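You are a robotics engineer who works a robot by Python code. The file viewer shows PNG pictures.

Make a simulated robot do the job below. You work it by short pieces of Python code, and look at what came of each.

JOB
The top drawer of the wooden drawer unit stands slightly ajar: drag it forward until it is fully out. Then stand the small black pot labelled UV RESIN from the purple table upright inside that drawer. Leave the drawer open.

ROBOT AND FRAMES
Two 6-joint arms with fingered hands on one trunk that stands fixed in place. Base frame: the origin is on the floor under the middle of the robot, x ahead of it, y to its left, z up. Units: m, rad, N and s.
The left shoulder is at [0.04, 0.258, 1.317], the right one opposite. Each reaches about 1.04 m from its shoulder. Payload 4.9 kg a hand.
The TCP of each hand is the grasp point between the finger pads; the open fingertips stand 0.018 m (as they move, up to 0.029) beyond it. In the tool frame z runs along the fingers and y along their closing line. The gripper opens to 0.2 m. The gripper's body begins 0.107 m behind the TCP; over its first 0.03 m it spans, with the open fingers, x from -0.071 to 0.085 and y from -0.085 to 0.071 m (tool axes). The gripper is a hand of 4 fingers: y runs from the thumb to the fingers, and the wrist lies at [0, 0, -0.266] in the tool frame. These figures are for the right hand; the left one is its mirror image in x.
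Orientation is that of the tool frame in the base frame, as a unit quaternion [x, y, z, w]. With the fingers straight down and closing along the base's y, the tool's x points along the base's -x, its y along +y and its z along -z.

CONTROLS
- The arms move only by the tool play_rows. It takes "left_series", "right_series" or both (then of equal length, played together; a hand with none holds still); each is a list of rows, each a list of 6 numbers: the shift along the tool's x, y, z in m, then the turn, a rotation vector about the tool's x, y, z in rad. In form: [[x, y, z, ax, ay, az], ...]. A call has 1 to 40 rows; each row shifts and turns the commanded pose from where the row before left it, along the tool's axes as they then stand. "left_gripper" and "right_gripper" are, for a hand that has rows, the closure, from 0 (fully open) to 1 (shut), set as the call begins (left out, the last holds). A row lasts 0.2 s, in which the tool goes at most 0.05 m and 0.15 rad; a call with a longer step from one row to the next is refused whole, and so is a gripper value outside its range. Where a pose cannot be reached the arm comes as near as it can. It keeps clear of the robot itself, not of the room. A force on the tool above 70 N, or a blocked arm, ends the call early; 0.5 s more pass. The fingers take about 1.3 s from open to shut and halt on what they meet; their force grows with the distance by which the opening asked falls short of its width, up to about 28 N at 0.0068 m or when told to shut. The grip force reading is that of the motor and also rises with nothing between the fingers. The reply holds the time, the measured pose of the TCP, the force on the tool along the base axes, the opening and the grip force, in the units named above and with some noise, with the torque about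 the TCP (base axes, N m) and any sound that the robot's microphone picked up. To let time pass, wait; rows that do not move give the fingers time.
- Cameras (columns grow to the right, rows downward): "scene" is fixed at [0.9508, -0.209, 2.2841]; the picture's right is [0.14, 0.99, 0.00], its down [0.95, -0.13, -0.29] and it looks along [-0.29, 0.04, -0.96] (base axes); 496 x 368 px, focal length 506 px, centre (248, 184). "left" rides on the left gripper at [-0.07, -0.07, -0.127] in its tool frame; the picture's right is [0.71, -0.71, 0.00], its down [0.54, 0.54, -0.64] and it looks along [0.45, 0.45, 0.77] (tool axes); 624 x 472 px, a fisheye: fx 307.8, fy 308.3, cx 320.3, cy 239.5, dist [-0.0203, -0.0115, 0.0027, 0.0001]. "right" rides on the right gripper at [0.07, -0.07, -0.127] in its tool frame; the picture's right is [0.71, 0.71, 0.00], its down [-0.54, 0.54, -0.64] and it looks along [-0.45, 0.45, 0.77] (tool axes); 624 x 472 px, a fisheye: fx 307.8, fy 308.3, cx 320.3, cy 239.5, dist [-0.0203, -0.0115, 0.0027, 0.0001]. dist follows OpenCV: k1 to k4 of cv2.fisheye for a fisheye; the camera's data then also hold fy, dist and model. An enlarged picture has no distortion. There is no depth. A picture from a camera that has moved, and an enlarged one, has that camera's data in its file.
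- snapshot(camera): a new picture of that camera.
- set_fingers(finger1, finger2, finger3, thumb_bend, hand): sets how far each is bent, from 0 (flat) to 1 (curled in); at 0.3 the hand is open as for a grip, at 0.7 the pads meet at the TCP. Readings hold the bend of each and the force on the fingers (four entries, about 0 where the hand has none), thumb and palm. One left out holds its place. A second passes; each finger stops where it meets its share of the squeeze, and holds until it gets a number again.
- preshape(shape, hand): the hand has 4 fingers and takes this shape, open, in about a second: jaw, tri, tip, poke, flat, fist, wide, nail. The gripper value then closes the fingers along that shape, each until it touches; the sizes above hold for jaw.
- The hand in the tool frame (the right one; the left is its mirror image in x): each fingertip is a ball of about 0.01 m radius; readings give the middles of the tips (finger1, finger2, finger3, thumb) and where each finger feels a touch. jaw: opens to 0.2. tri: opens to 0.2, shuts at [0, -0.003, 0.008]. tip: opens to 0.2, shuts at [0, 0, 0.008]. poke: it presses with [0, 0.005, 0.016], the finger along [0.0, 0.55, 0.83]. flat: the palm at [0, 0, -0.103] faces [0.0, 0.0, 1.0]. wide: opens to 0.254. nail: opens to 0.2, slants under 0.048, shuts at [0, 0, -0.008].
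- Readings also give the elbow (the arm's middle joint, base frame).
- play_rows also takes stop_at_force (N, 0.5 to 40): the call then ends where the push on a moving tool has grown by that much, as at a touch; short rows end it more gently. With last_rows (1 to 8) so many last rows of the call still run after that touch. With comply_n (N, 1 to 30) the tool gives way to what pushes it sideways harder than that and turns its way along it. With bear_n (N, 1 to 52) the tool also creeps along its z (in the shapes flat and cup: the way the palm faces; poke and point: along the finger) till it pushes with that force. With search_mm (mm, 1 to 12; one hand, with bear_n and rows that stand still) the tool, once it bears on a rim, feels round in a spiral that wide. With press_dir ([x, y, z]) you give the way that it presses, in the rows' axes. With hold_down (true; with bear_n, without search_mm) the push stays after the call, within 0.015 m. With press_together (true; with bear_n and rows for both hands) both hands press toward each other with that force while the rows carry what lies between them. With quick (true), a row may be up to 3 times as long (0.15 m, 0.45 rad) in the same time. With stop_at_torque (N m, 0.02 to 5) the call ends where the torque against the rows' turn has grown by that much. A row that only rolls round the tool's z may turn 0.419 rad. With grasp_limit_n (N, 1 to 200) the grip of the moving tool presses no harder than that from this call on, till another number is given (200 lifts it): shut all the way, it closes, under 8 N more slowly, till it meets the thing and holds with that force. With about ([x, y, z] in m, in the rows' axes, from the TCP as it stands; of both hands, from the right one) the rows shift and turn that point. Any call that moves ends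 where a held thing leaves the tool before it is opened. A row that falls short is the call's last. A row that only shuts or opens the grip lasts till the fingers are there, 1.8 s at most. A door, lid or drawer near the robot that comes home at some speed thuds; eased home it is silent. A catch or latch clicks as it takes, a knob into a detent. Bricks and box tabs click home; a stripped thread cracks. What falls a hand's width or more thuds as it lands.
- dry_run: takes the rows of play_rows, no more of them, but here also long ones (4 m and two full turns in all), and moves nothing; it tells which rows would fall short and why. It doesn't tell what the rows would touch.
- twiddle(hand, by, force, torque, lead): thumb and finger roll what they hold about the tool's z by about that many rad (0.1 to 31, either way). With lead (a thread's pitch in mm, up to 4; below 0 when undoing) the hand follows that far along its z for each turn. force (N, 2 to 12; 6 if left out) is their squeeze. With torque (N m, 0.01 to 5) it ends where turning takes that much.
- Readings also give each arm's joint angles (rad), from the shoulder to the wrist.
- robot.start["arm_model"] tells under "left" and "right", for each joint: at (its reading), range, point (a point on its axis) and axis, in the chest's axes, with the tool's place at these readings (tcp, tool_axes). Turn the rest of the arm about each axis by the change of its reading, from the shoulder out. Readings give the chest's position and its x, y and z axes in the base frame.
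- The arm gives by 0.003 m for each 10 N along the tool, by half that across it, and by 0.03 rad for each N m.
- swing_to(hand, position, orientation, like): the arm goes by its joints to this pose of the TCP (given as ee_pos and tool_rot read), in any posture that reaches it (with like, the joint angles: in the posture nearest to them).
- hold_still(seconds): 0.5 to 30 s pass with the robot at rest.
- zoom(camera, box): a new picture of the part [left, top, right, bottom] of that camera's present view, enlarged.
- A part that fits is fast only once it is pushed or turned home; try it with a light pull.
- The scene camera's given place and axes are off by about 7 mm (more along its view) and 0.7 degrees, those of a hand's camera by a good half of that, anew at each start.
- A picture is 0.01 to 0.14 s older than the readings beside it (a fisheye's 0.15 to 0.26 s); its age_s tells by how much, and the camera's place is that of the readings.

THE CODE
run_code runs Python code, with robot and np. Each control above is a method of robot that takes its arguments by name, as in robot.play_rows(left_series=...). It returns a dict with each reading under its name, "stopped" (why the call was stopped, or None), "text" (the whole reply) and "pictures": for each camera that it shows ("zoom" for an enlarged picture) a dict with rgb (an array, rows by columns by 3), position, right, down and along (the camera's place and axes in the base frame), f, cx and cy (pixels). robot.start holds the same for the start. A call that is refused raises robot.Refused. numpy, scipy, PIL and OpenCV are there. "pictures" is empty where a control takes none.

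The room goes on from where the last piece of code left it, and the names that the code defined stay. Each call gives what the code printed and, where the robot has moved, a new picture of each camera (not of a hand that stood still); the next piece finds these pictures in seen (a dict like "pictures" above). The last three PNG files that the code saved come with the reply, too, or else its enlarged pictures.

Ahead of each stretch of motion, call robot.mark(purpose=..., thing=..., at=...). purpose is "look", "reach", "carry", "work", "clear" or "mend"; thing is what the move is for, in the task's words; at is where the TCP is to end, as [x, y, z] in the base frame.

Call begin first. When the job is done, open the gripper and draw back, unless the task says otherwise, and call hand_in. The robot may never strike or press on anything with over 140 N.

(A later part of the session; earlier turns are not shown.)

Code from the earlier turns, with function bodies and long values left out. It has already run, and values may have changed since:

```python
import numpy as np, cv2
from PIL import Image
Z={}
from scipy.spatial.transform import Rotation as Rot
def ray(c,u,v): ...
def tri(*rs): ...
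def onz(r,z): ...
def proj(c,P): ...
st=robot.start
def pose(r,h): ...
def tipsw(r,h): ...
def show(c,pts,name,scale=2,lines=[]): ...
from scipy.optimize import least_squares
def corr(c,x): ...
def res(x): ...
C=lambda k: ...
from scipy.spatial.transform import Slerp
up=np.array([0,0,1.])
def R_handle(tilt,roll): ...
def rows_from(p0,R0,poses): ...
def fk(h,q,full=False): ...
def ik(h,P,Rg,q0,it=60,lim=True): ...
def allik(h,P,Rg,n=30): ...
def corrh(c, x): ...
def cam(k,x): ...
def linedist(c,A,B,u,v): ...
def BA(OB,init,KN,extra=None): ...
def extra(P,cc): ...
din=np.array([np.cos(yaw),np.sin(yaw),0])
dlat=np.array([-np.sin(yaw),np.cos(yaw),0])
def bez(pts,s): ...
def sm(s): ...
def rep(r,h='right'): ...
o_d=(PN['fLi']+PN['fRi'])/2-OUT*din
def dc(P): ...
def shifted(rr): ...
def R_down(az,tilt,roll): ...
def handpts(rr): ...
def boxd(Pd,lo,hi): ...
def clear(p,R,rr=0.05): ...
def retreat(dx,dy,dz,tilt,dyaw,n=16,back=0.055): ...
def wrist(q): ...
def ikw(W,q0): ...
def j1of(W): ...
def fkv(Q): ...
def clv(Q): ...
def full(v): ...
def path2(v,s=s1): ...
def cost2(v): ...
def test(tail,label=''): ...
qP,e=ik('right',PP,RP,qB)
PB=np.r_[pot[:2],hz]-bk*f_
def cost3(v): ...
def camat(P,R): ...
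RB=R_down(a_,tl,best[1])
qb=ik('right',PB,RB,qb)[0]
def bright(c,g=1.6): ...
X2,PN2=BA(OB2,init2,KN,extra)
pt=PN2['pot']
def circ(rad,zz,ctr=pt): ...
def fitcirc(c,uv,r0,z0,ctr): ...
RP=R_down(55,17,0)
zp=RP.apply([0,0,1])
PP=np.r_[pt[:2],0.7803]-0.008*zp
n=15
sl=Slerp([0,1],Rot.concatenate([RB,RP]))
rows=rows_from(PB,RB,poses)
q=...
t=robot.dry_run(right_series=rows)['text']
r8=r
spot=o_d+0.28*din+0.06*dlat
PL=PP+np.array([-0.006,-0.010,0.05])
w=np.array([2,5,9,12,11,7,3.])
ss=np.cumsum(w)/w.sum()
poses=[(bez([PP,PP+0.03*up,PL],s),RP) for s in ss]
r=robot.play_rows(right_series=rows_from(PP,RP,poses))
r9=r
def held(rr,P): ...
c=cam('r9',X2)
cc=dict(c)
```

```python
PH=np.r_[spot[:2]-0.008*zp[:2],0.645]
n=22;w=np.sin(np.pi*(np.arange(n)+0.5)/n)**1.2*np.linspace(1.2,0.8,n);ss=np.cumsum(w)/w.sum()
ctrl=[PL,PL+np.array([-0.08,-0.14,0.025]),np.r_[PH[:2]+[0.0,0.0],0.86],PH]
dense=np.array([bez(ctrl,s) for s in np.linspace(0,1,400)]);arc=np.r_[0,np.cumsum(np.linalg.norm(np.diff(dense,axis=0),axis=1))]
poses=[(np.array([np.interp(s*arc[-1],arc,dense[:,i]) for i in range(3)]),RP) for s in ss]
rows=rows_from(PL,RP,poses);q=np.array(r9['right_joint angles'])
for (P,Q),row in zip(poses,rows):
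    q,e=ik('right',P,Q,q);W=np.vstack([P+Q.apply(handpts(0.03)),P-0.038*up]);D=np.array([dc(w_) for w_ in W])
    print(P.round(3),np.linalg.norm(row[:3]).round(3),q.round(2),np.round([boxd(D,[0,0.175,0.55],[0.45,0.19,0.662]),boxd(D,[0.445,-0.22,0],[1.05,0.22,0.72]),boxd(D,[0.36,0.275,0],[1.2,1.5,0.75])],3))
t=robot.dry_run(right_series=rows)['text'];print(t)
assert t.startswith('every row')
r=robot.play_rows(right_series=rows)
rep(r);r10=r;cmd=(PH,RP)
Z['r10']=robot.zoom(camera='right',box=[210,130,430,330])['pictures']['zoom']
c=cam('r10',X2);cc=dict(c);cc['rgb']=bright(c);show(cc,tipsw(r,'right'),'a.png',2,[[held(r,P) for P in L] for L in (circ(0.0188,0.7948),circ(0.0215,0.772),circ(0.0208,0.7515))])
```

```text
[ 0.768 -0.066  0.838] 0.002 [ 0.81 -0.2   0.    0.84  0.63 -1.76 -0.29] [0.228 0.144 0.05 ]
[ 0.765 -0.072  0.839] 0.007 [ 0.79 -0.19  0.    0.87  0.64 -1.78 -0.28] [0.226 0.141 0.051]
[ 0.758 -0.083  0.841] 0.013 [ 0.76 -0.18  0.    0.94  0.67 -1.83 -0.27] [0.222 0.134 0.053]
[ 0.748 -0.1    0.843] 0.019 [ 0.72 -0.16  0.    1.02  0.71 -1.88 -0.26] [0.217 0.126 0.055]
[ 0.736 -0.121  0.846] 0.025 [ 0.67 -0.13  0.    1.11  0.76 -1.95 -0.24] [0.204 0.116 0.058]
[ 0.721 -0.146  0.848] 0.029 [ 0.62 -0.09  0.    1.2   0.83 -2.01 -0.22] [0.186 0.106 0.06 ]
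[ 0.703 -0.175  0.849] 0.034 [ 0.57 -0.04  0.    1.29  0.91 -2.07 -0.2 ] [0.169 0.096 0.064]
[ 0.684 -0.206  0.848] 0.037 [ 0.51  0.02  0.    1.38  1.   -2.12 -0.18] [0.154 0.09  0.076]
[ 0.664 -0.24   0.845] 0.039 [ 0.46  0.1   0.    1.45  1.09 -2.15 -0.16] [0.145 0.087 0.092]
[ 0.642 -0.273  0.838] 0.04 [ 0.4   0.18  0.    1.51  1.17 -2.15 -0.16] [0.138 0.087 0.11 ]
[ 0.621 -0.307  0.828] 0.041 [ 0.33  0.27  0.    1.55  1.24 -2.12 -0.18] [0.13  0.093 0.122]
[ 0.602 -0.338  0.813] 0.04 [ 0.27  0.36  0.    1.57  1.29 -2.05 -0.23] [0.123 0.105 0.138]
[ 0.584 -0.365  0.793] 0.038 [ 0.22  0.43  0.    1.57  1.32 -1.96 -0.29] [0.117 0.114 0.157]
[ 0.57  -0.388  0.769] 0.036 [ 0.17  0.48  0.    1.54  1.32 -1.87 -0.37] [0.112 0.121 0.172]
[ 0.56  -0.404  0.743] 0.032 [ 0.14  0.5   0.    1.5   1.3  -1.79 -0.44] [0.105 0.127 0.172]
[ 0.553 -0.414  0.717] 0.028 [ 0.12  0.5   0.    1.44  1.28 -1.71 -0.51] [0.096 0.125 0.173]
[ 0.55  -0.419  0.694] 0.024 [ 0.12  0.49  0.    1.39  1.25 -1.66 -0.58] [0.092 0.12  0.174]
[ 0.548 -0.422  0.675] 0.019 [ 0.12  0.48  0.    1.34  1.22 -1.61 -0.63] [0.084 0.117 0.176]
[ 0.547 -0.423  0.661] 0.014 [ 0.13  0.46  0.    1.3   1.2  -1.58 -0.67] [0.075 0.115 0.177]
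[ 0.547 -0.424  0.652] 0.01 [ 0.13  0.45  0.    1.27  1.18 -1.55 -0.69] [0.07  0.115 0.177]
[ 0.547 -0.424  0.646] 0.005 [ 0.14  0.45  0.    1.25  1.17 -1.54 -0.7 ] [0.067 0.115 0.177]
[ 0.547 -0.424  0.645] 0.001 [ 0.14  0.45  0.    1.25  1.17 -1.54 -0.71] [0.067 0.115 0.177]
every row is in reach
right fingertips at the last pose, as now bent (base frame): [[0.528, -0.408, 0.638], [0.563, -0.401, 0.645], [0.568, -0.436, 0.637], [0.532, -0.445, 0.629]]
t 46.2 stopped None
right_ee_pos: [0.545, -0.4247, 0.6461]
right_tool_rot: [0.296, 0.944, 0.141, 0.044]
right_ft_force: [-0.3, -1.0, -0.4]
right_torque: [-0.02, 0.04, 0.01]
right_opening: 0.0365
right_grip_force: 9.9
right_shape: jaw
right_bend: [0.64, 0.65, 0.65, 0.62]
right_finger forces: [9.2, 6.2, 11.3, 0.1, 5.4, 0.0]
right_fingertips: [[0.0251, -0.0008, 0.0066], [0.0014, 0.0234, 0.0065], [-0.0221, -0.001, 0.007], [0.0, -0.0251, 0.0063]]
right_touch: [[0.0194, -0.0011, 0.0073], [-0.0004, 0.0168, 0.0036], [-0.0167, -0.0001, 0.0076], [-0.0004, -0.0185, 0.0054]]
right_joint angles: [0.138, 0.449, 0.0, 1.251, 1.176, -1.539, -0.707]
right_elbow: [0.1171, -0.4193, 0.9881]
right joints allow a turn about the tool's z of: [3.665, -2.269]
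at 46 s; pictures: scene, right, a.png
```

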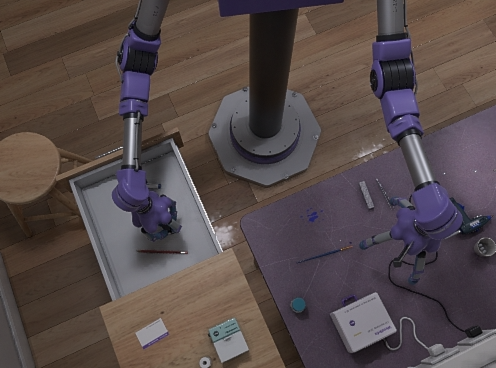

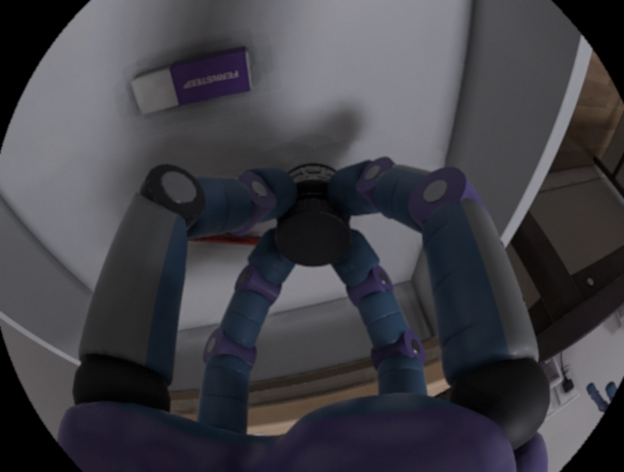

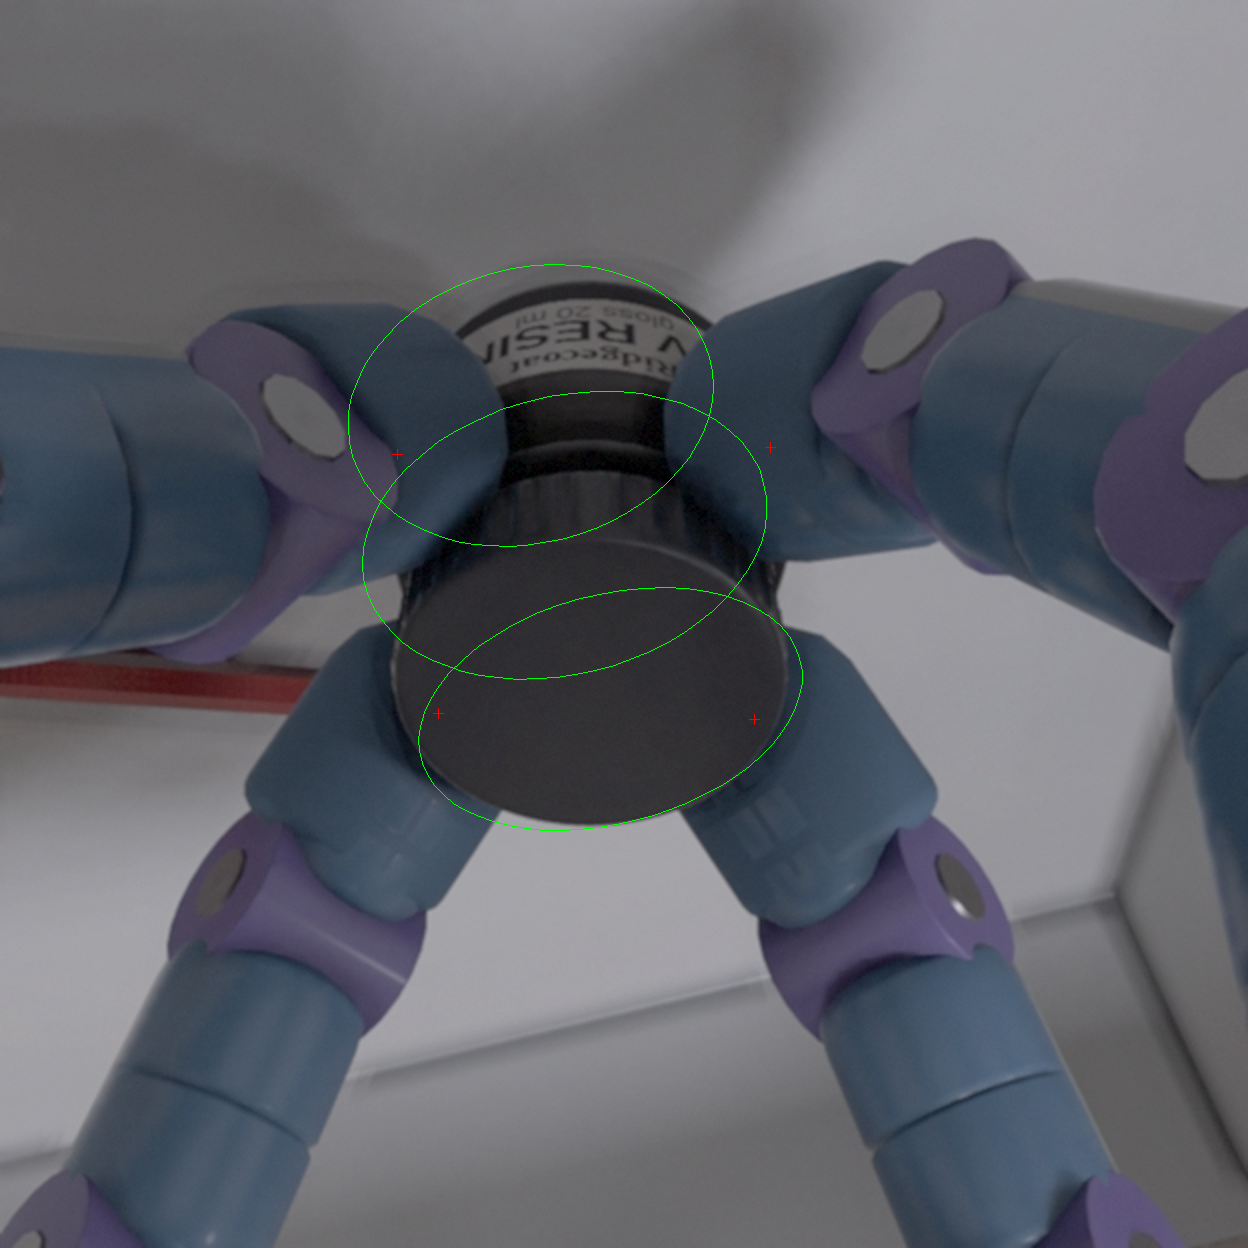

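```python
c=cam('r10',X2)
ringsH=[(0.0188,0.0448,[(397,672),(428,592),(500,551),(590,539),(690,560),(760,612),(787,680),(762,752),(690,805),(595,824),(500,808),(425,750)]),
(0.0215,0.022,[(500,375),(530,370),(580,367),(640,375),(670,383)]),(0.0215,0.0078,[(468,343),(520,310),(590,298),(650,308),(700,335)]),(0.0208,0.0015,[(458,330),(520,293),(590,282),(660,297),(710,328)]),(0.0184,0.0358,[(505,487),(590,470),(680,488)])]
ts=np.linspace(0,2*np.pi,900)
def ringpts(x,rad,hh,ts=ts):
    Rr_=Rot.from_rotvec([x[3],x[4],0]);return x[:3]+Rr_.apply(np.c_[rad*np.cos(ts),rad*np.sin(ts),0*ts+hh-0.03])
def projv(c,P):
    q=P-c['position'];zz=q@c['along'];return np.c_[c['cx']+c['f']*(q@c['right'])/zz,c['cy']+c['f']*(q@c['down'])/zz]
def f(x):
    out=[]
    for rad,hh,uv in ringsH:
        Cc=projv(c,ringpts(x,rad,hh));ce=Cc.mean(0)
        for w_ in uv:
            w_=np.array(w_)/2;i=np.linalg.norm(Cc-w_,axis=1).argmin();t=Cc[(i+1)%899]-Cc[i-1];t/=np.linalg.norm(t);out.append(t[0]*(w_-Cc[i])[1]-t[1]*(w_-Cc[i])[0])
    return np.array(out)
p10,R10=pose(r10,'right')
s=least_squares(f,np.r_[p10+0.008*zp,0.2,-0.15],diff_step=1e-4,x_scale=[1e-3]*3+[0.02]*2);x=s.x
ax=Rot.from_rotvec([x[3],x[4],0]).apply(up)
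print(x,np.abs(s.fun).max(),'axis',ax,'tilt',np.rad2deg(np.arccos(ax[2])),'tool -z',-R10.apply([0,0,1]),'neck in tool',R10.inv().apply(x[:3]-p10))
cc=dict(c);cc['rgb']=bright(c);show(cc,[],'a.png',2,[ringpts(x,a,b,np.linspace(0,2*np.pi,60)) for a,b,_ in ringsH])
Z['F10']=seen['right'];cf=cam('F10',X2);cd=cam('s4_d',X2)
for a,b in (((132,82),(480,369)),((246,47),(541,347)),((250,91),(550,371))): 
    P_,e=tri(ray(cf,*a),ray(cd,b[0]/2,b[1]/2));print('eraser top',dc(P_),e)
print('pot bottom',dc(x[:3]-0.03*ax))
```

```text
[ 0.548  -0.4221  0.6367  0.2298 -0.1468] 5.650599574729139 axis [-0.145  -0.2269  0.9631] tilt 15.622430927568493 tool -z [-0.1664 -0.24    0.9564] neck in tool [-0.0009  0.0009  0.0101]
eraser top [ 0.1927 -0.0153  0.5947] [0.00034987969130016353, 0.0003498796913002848]
eraser top [0.1949 0.0439 0.5911] [0.00023421926660662927, 0.0002342192666065513]
eraser top [0.2199 0.0422 0.5906] [0.0007780980614675894, 0.0007780980614674349]
pot bottom [0.2859 0.0651 0.6078]
at 46 s; pictures: a.png
```

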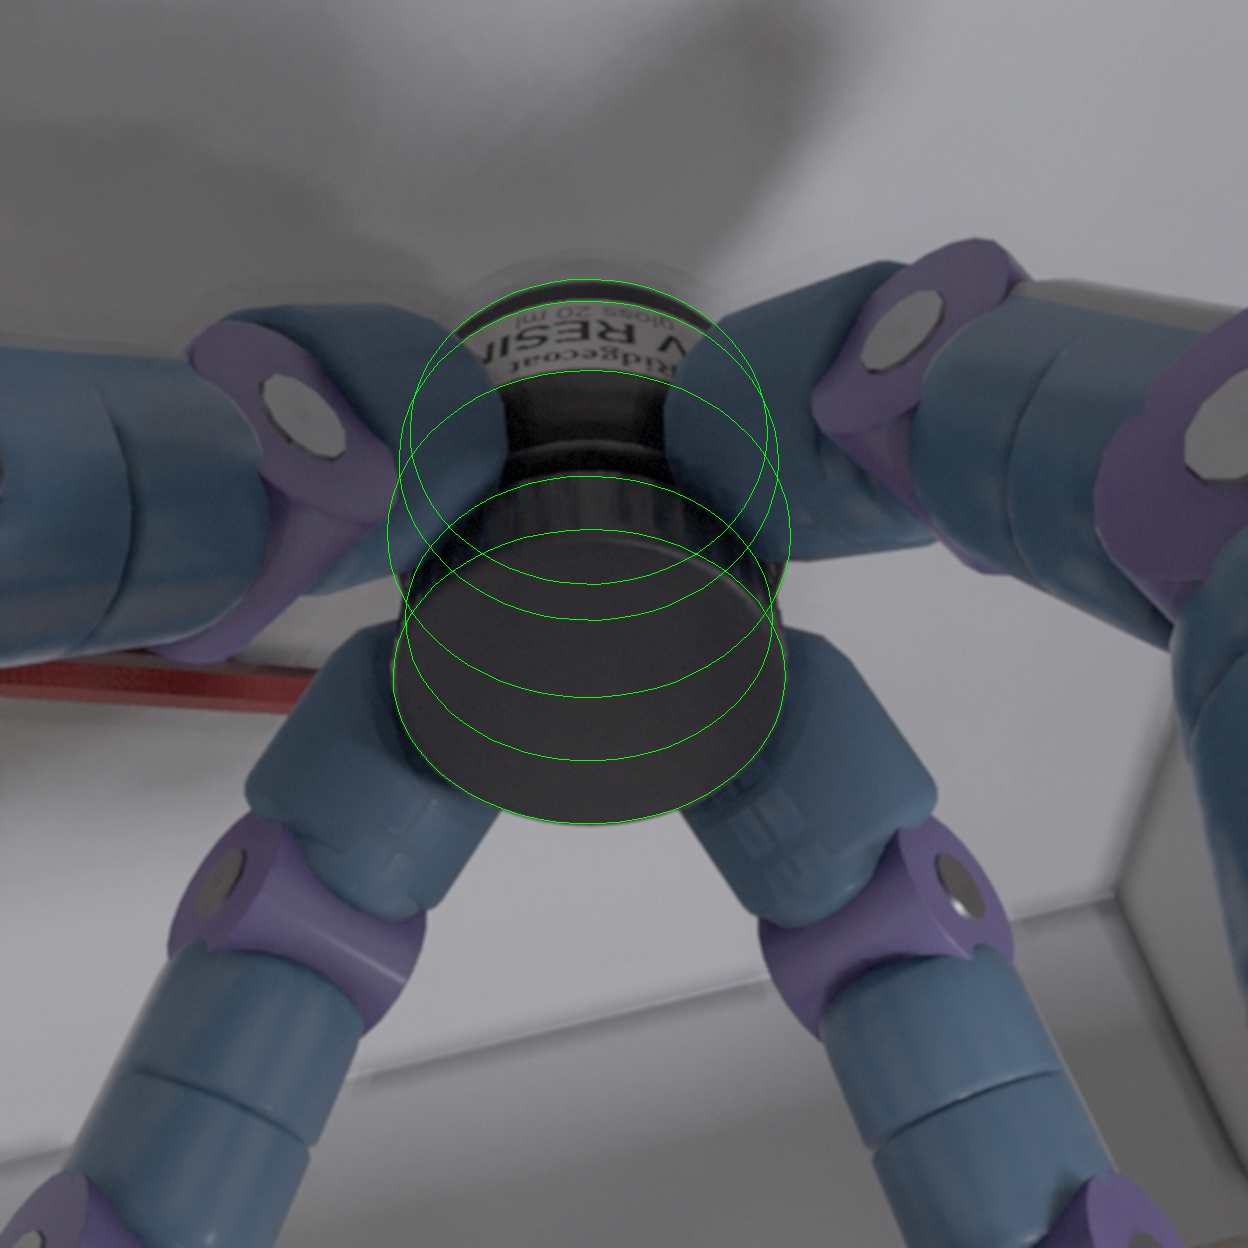

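```python
RV=R_down(55,0.7,0)
P1=np.r_[spot[:2],0.631]
sl=Slerp([0,1],Rot.concatenate([RP,RV]));n=7
poses=[(PH+(P1-PH)*((i+1)/n)**1.3,sl(sm((i+1)/n))) for i in range(n)]+[(P1-0.002*(i+1)*up,RV) for i in range(9)]
rows=rows_from(PH,RP,poses)
W=np.r_[spot[:2],0.62]+RV.apply(handpts(0.05));D=np.array([dc(w_) for w_ in W]);print(boxd(D,[0,0.175,0.55],[0.45,0.19,0.662]),boxd(D,[0.445,-0.22,0],[1.05,0.22,0.72]))
t=robot.dry_run(right_series=rows)['text'];print(t)
assert t.startswith('every row')
robot.mark(purpose='carry',thing='black pot labelled UV RESIN: stand it upright in the top drawer',at=[float(spot[0]),float(spot[1]),0.622])
r=robot.play_rows(right_series=rows,stop_at_force=3)
rep(r);r11=r
Z['r11']=robot.zoom(camera='right',box=[210,130,430,330])['pictures']['zoom']
c=cam('r11',X2);cc=dict(c);cc['rgb']=bright(c);p11,R11=pose(r,'right');x11=np.r_[p11+R11.apply([-0.0009,0.0009,0.0101]),0,0];print('bottom z',x11[2]-0.03)
show(cc,[],'a.png',2,[ringpts(x11,a,b,np.linspace(0,2*np.pi,60)) for a,b,_ in ringsH])
```

```text
0.0496190883412596 0.09907148978259395
every row is in reach
right fingertips at the last pose, as now bent (base frame): [[0.528, -0.408, 0.606], [0.561, -0.402, 0.607], [0.566, -0.435, 0.606], [0.534, -0.442, 0.607]]
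t 49.6 stopped stopped in row 14 (right hand): the force on the tool changed by as much as was asked; the commanded pose now lies on the row's line, as far along as the tool got
right_ee_pos: [0.5488, -0.4227, 0.6207]
right_tool_rot: [0.3, 0.954, 0.007, 0.005]
right_ft_force: [-0.3, 0.6, 1.0]
right_torque: [-0.01, 0.03, -0.01]
right_opening: 0.0347
right_grip_force: 10.0
right_shape: jaw
right_bend: [0.64, 0.65, 0.66, 0.63]
right_finger forces: [9.5, 6.6, 11.2, 0.1, 5.7, 0.1]
right_fingertips: [[0.024, 0.0002, 0.0069], [0.0014, 0.0234, 0.0065], [-0.0224, 0.0005, 0.0068], [0.0, -0.0251, 0.0063]]
right_touch: [[0.0201, 0.0, 0.0078], [0.0011, 0.0186, 0.005], [-0.0167, 0.0002, 0.0069], [0.0007, -0.0191, 0.0065]]
right_joint angles: [0.255, 0.297, 0.0, 1.143, 0.813, -1.684, -0.576]
right_elbow: [0.1594, -0.3665, 0.98]
right joints allow a turn about the tool's z of: [3.491, -2.443]
stopped in row 14 (right hand): the force on the tool changed by as much as was asked; the commanded pose now lies on the row's line, as far along as the tool got
bottom z 0.5806210172067308
at 50 s; pictures: scene, right, a.png
```

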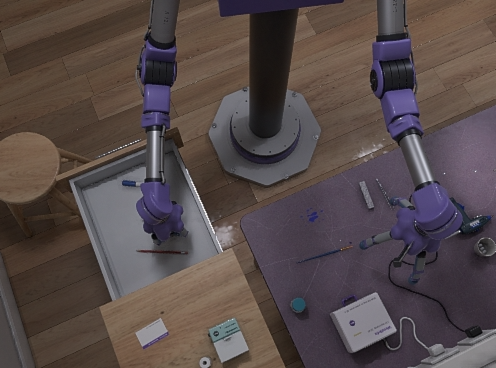

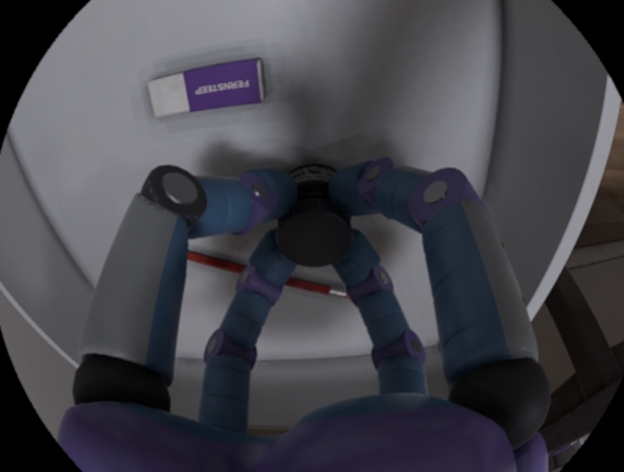

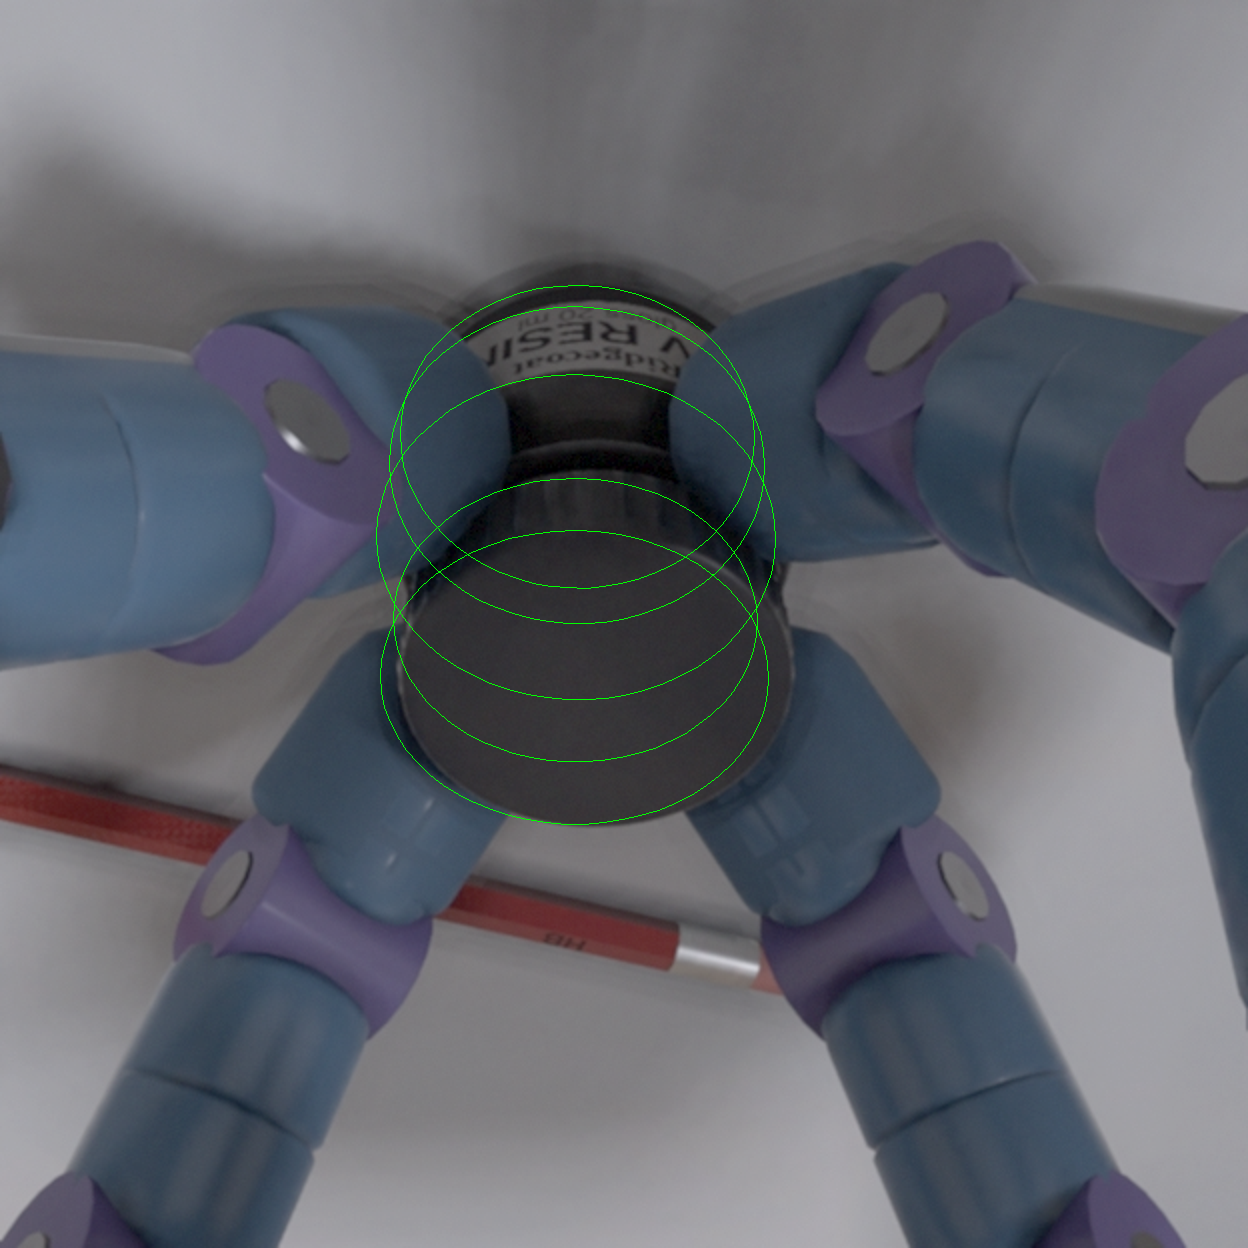

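```python
p11,R11=pose(r11,'right')
PE=p11+np.array([-0.045,-0.03,0.20]);RE=R_down(40,10,15)
n=11;w=np.sin(np.pi*(np.arange(n)+0.5)/n);ss=np.cumsum(w)/w.sum();sl=Slerp([0,1],Rot.concatenate([RV,RE]))
poses=[(bez([p11,p11+0.08*up,p11+0.15*up,PE],s),sl(sm(max(0,(s-0.3)/0.7)))) for s in ss]
rows=rows_from(p11,RV,poses)
t=robot.dry_run(right_series=rows)['text'];print(t)
assert t.startswith('every row')
robot.mark(purpose='clear',thing='black pot labelled UV RESIN',at=[float(v) for v in PE])
r=robot.play_rows(right_series=[[0]*6],right_gripper=0.62)
rep(r)
if r['right_opening']>0.065 and max(r['right_finger forces'])<0.8:
    r=robot.play_rows(right_series=rows,right_gripper=0.0);rep(r)
```

```text
every row is in reach
right fingertips at the last pose, as now bent (base frame): [[0.494, -0.428, 0.815], [0.524, -0.441, 0.818], [0.514, -0.471, 0.813], [0.482, -0.461, 0.811]]
t 50.8 stopped None
right_ee_pos: [0.5487, -0.4227, 0.6204]
right_tool_rot: [0.3, 0.954, 0.007, 0.005]
right_ft_force: [0.2, -0.1, -0.4]
right_mean force: [0.13, -0.31, 0.67]
right_torque: [0.0, -0.01, 0.02]
right_opening: 0.0768
right_grip_force: 0.0
right_shape: jaw
right_bend: [0.55, 0.55, 0.55, 0.55]
right_finger forces: [0.0, 0.1, 0.1, 0.0, 0.1, 0.0]
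right_fingertips: [[0.048, 0.0, 0.0082], [-0.0002, 0.0483, 0.0073], [-0.0476, -0.0006, 0.0087], [0.0, -0.0475, 0.0084]]
right_joint angles: [0.253, 0.297, 0.0, 1.141, 0.813, -1.682, -0.576]
right_elbow: [0.1594, -0.3665, 0.98]
right joints allow a turn about the tool's z of: [3.491, -2.443]
Traceback (most recent call last):
  File "code42", line 12, in <module>
    r=robot.play_rows(right_series=rows,right_gripper=0.0);rep(r)
Refused: row 7 steps farther than a row can; nothing moved
at 51 s; pictures: scene, right
```

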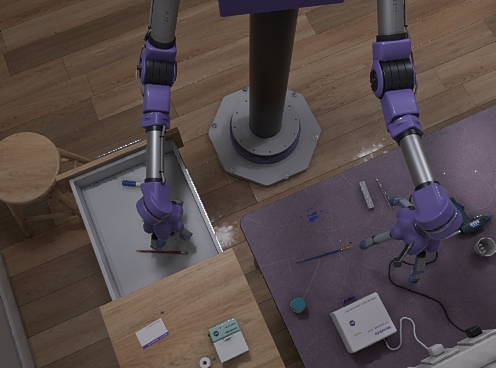

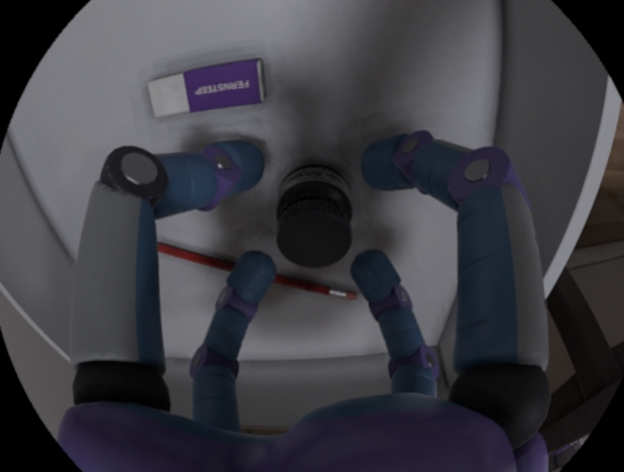

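```python
RE=R_down(40,10,-15);print((RV.inv()*RE).magnitude())
sl=Slerp([0,1],Rot.concatenate([RV,RE]))
poses=[(bez([p11,p11+0.08*up,p11+0.15*up,PE],s),sl(sm(max(0,(s-0.3)/0.7)))) for s in ss]
rows=rows_from(p11,RV,poses);print(np.linalg.norm(np.array(rows)[:,:3],axis=1).max(),np.linalg.norm(np.array(rows)[:,3:],axis=1).max())
t=robot.dry_run(right_series=rows)['text'];print(t)
assert t.startswith('every row')
robot.mark(purpose='clear',thing='black pot labelled UV RESIN',at=[float(v) for v in PE])
r=robot.play_rows(right_series=rows,right_gripper=0.0);rep(r);r12=r
Z['s12_st']=robot.zoom(camera='scene',box=[0,120,130,240])['pictures']['zoom']
u,v=proj(cam('s_start',X2),np.r_[spot[:2],0.6])
Z['s12_p']=robot.zoom(camera='scene',box=[int(u-45),int(v-35),int(u+45),int(v+35)])['pictures']['zoom']
u,v=proj(corrh(r['pictures']['right'],X2[6:12]),np.r_[spot[:2],0.6]);print(u,v)
Z['r12']=robot.zoom(camera='right',box=[int(u-60),max(0,int(v-60)),int(u+60),int(v+60)])['pictures']['zoom']
x12=np.r_[p11[:2],0.6106,0,0]
c=cam('r12',X2);cc=dict(c);cc['rgb']=bright(c);show(cc,[],'a.png',1,[ringpts(x12,a,b,np.linspace(0,2*np.pi,60)) for a,b,_ in ringsH[:1]+ringsH[3:4]])
show(Z['s12_p'],[],'b.png',1)
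a=st['pictures']['scene']['rgb'].astype(int);b=r['pictures']['scene']['rgb'].astype(int)
d1=np.clip(np.abs(a-b)*4,0,255).astype(np.uint8);d2=np.clip(np.abs(Z['s5_st']['rgb'].astype(int)-Z['s12_st']['rgb'].astype(int))*4,0,255).astype(np.uint8)
Image.fromarray(np.hstack([d1,d2])).save('c.png')
```

```text
0.1627625554686744
0.029423672786012964 0.046978004136944036
every row is in reach
right fingertips at the last pose, as now bent (base frame): [[0.465, -0.423, 0.811], [0.531, -0.412, 0.821], [0.544, -0.479, 0.815], [0.478, -0.489, 0.805]]
t 53.2 stopped None
right_ee_pos: [0.5036, -0.45, 0.8215]
right_tool_rot: [0.301, 0.95, 0.073, 0.049]
right_ft_force: [0.6, -0.6, -0.9]
right_torque: [0.02, 0.01, 0.01]
right_opening: 0.1999
right_grip_force: 0.1
right_shape: jaw
right_bend: [0.3, 0.3, 0.3, 0.3]
right_finger forces: [0.0, 0.0, 0.0, 0.0, 0.0, 0.0]
right_fingertips: [[0.1101, 0.0006, 0.0083], [0.0002, 0.1107, 0.0078], [-0.1099, -0.0003, 0.0077], [0.0001, -0.1102, 0.0082]]
right_joint angles: [-0.007, 0.763, 0.0, 1.787, 1.473, -1.904, -0.19]
right_elbow: [0.0706, -0.5138, 1.0453]
right joints allow a turn about the tool's z of: [3.142, -2.793]
Traceback (most recent call last):
  File "code43", line 12, in <module>
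    u,v=proj(corrh(r['pictures']['right'],X2[6:12]),np.r_[spot[:2],0.6]);print(u,v)
                   ~~~~~~~~~~~~~^^^^^^^^^
KeyError: 'right'
at 53 s; pictures: scene, right, 113_zoom.png, 114_zoom.png
```

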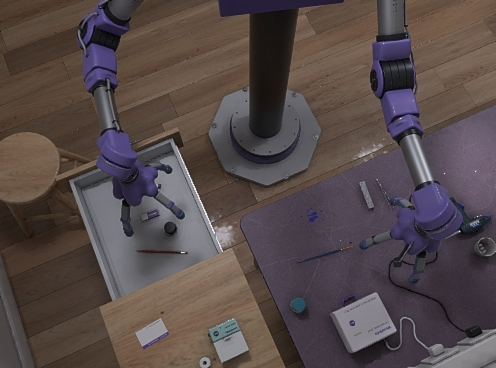

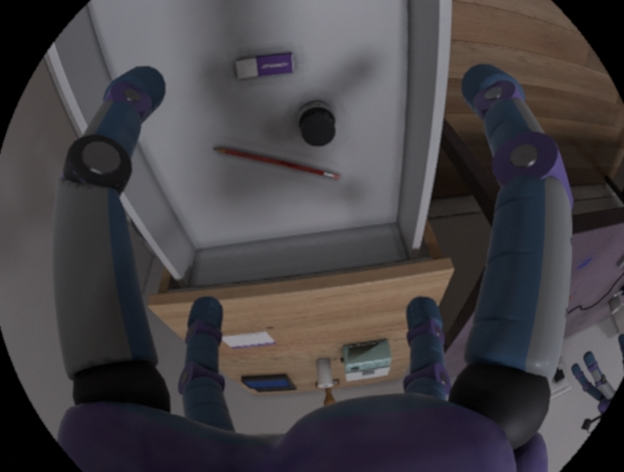

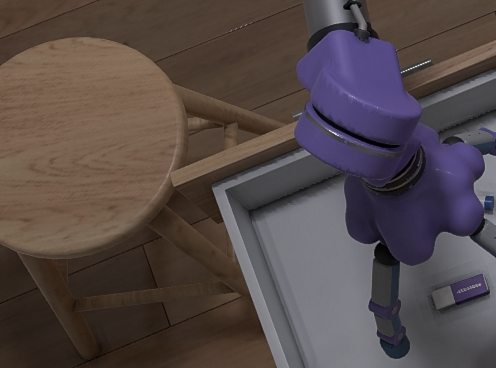

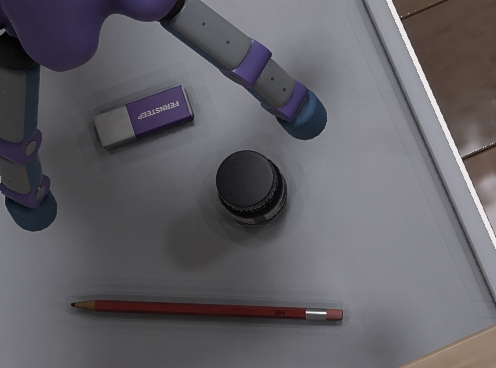

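```python
Z['r12']=robot.zoom(camera='right',box=[277,82,357,162])['pictures']['zoom']
x12=np.r_[p11[:2],0.6106,0,0]
c=cam('r12',X2);cc=dict(c);cc['rgb']=bright(c);show(cc,[],'a.png',1,[ringpts(x12,a,b,np.linspace(0,2*np.pi,60)) for a,b,_ in ringsH[:1]+ringsH[3:4]])
a=st['pictures']['scene']['rgb'].astype(int);b=seen['scene']['rgb'].astype(int)
d1=np.clip(np.abs(a-b)*4,0,255).astype(np.uint8);d2=np.clip(np.abs(Z['s5_st']['rgb'].astype(int)-Z['s12_st']['rgb'].astype(int))*4,0,255).astype(np.uint8)
Image.fromarray(np.hstack([d1,d2])).save('c.png')
```

```text
at 53 s; pictures: a.png, c.png
```

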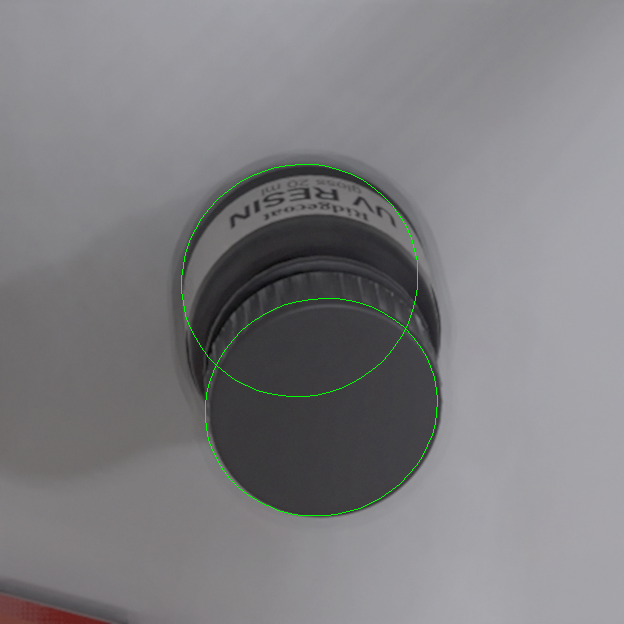

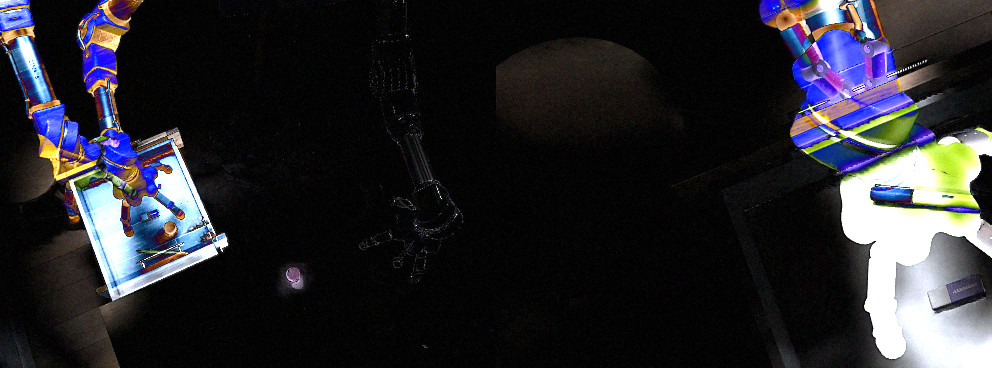

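Request:
hand_in()

```text
Handed in.
```

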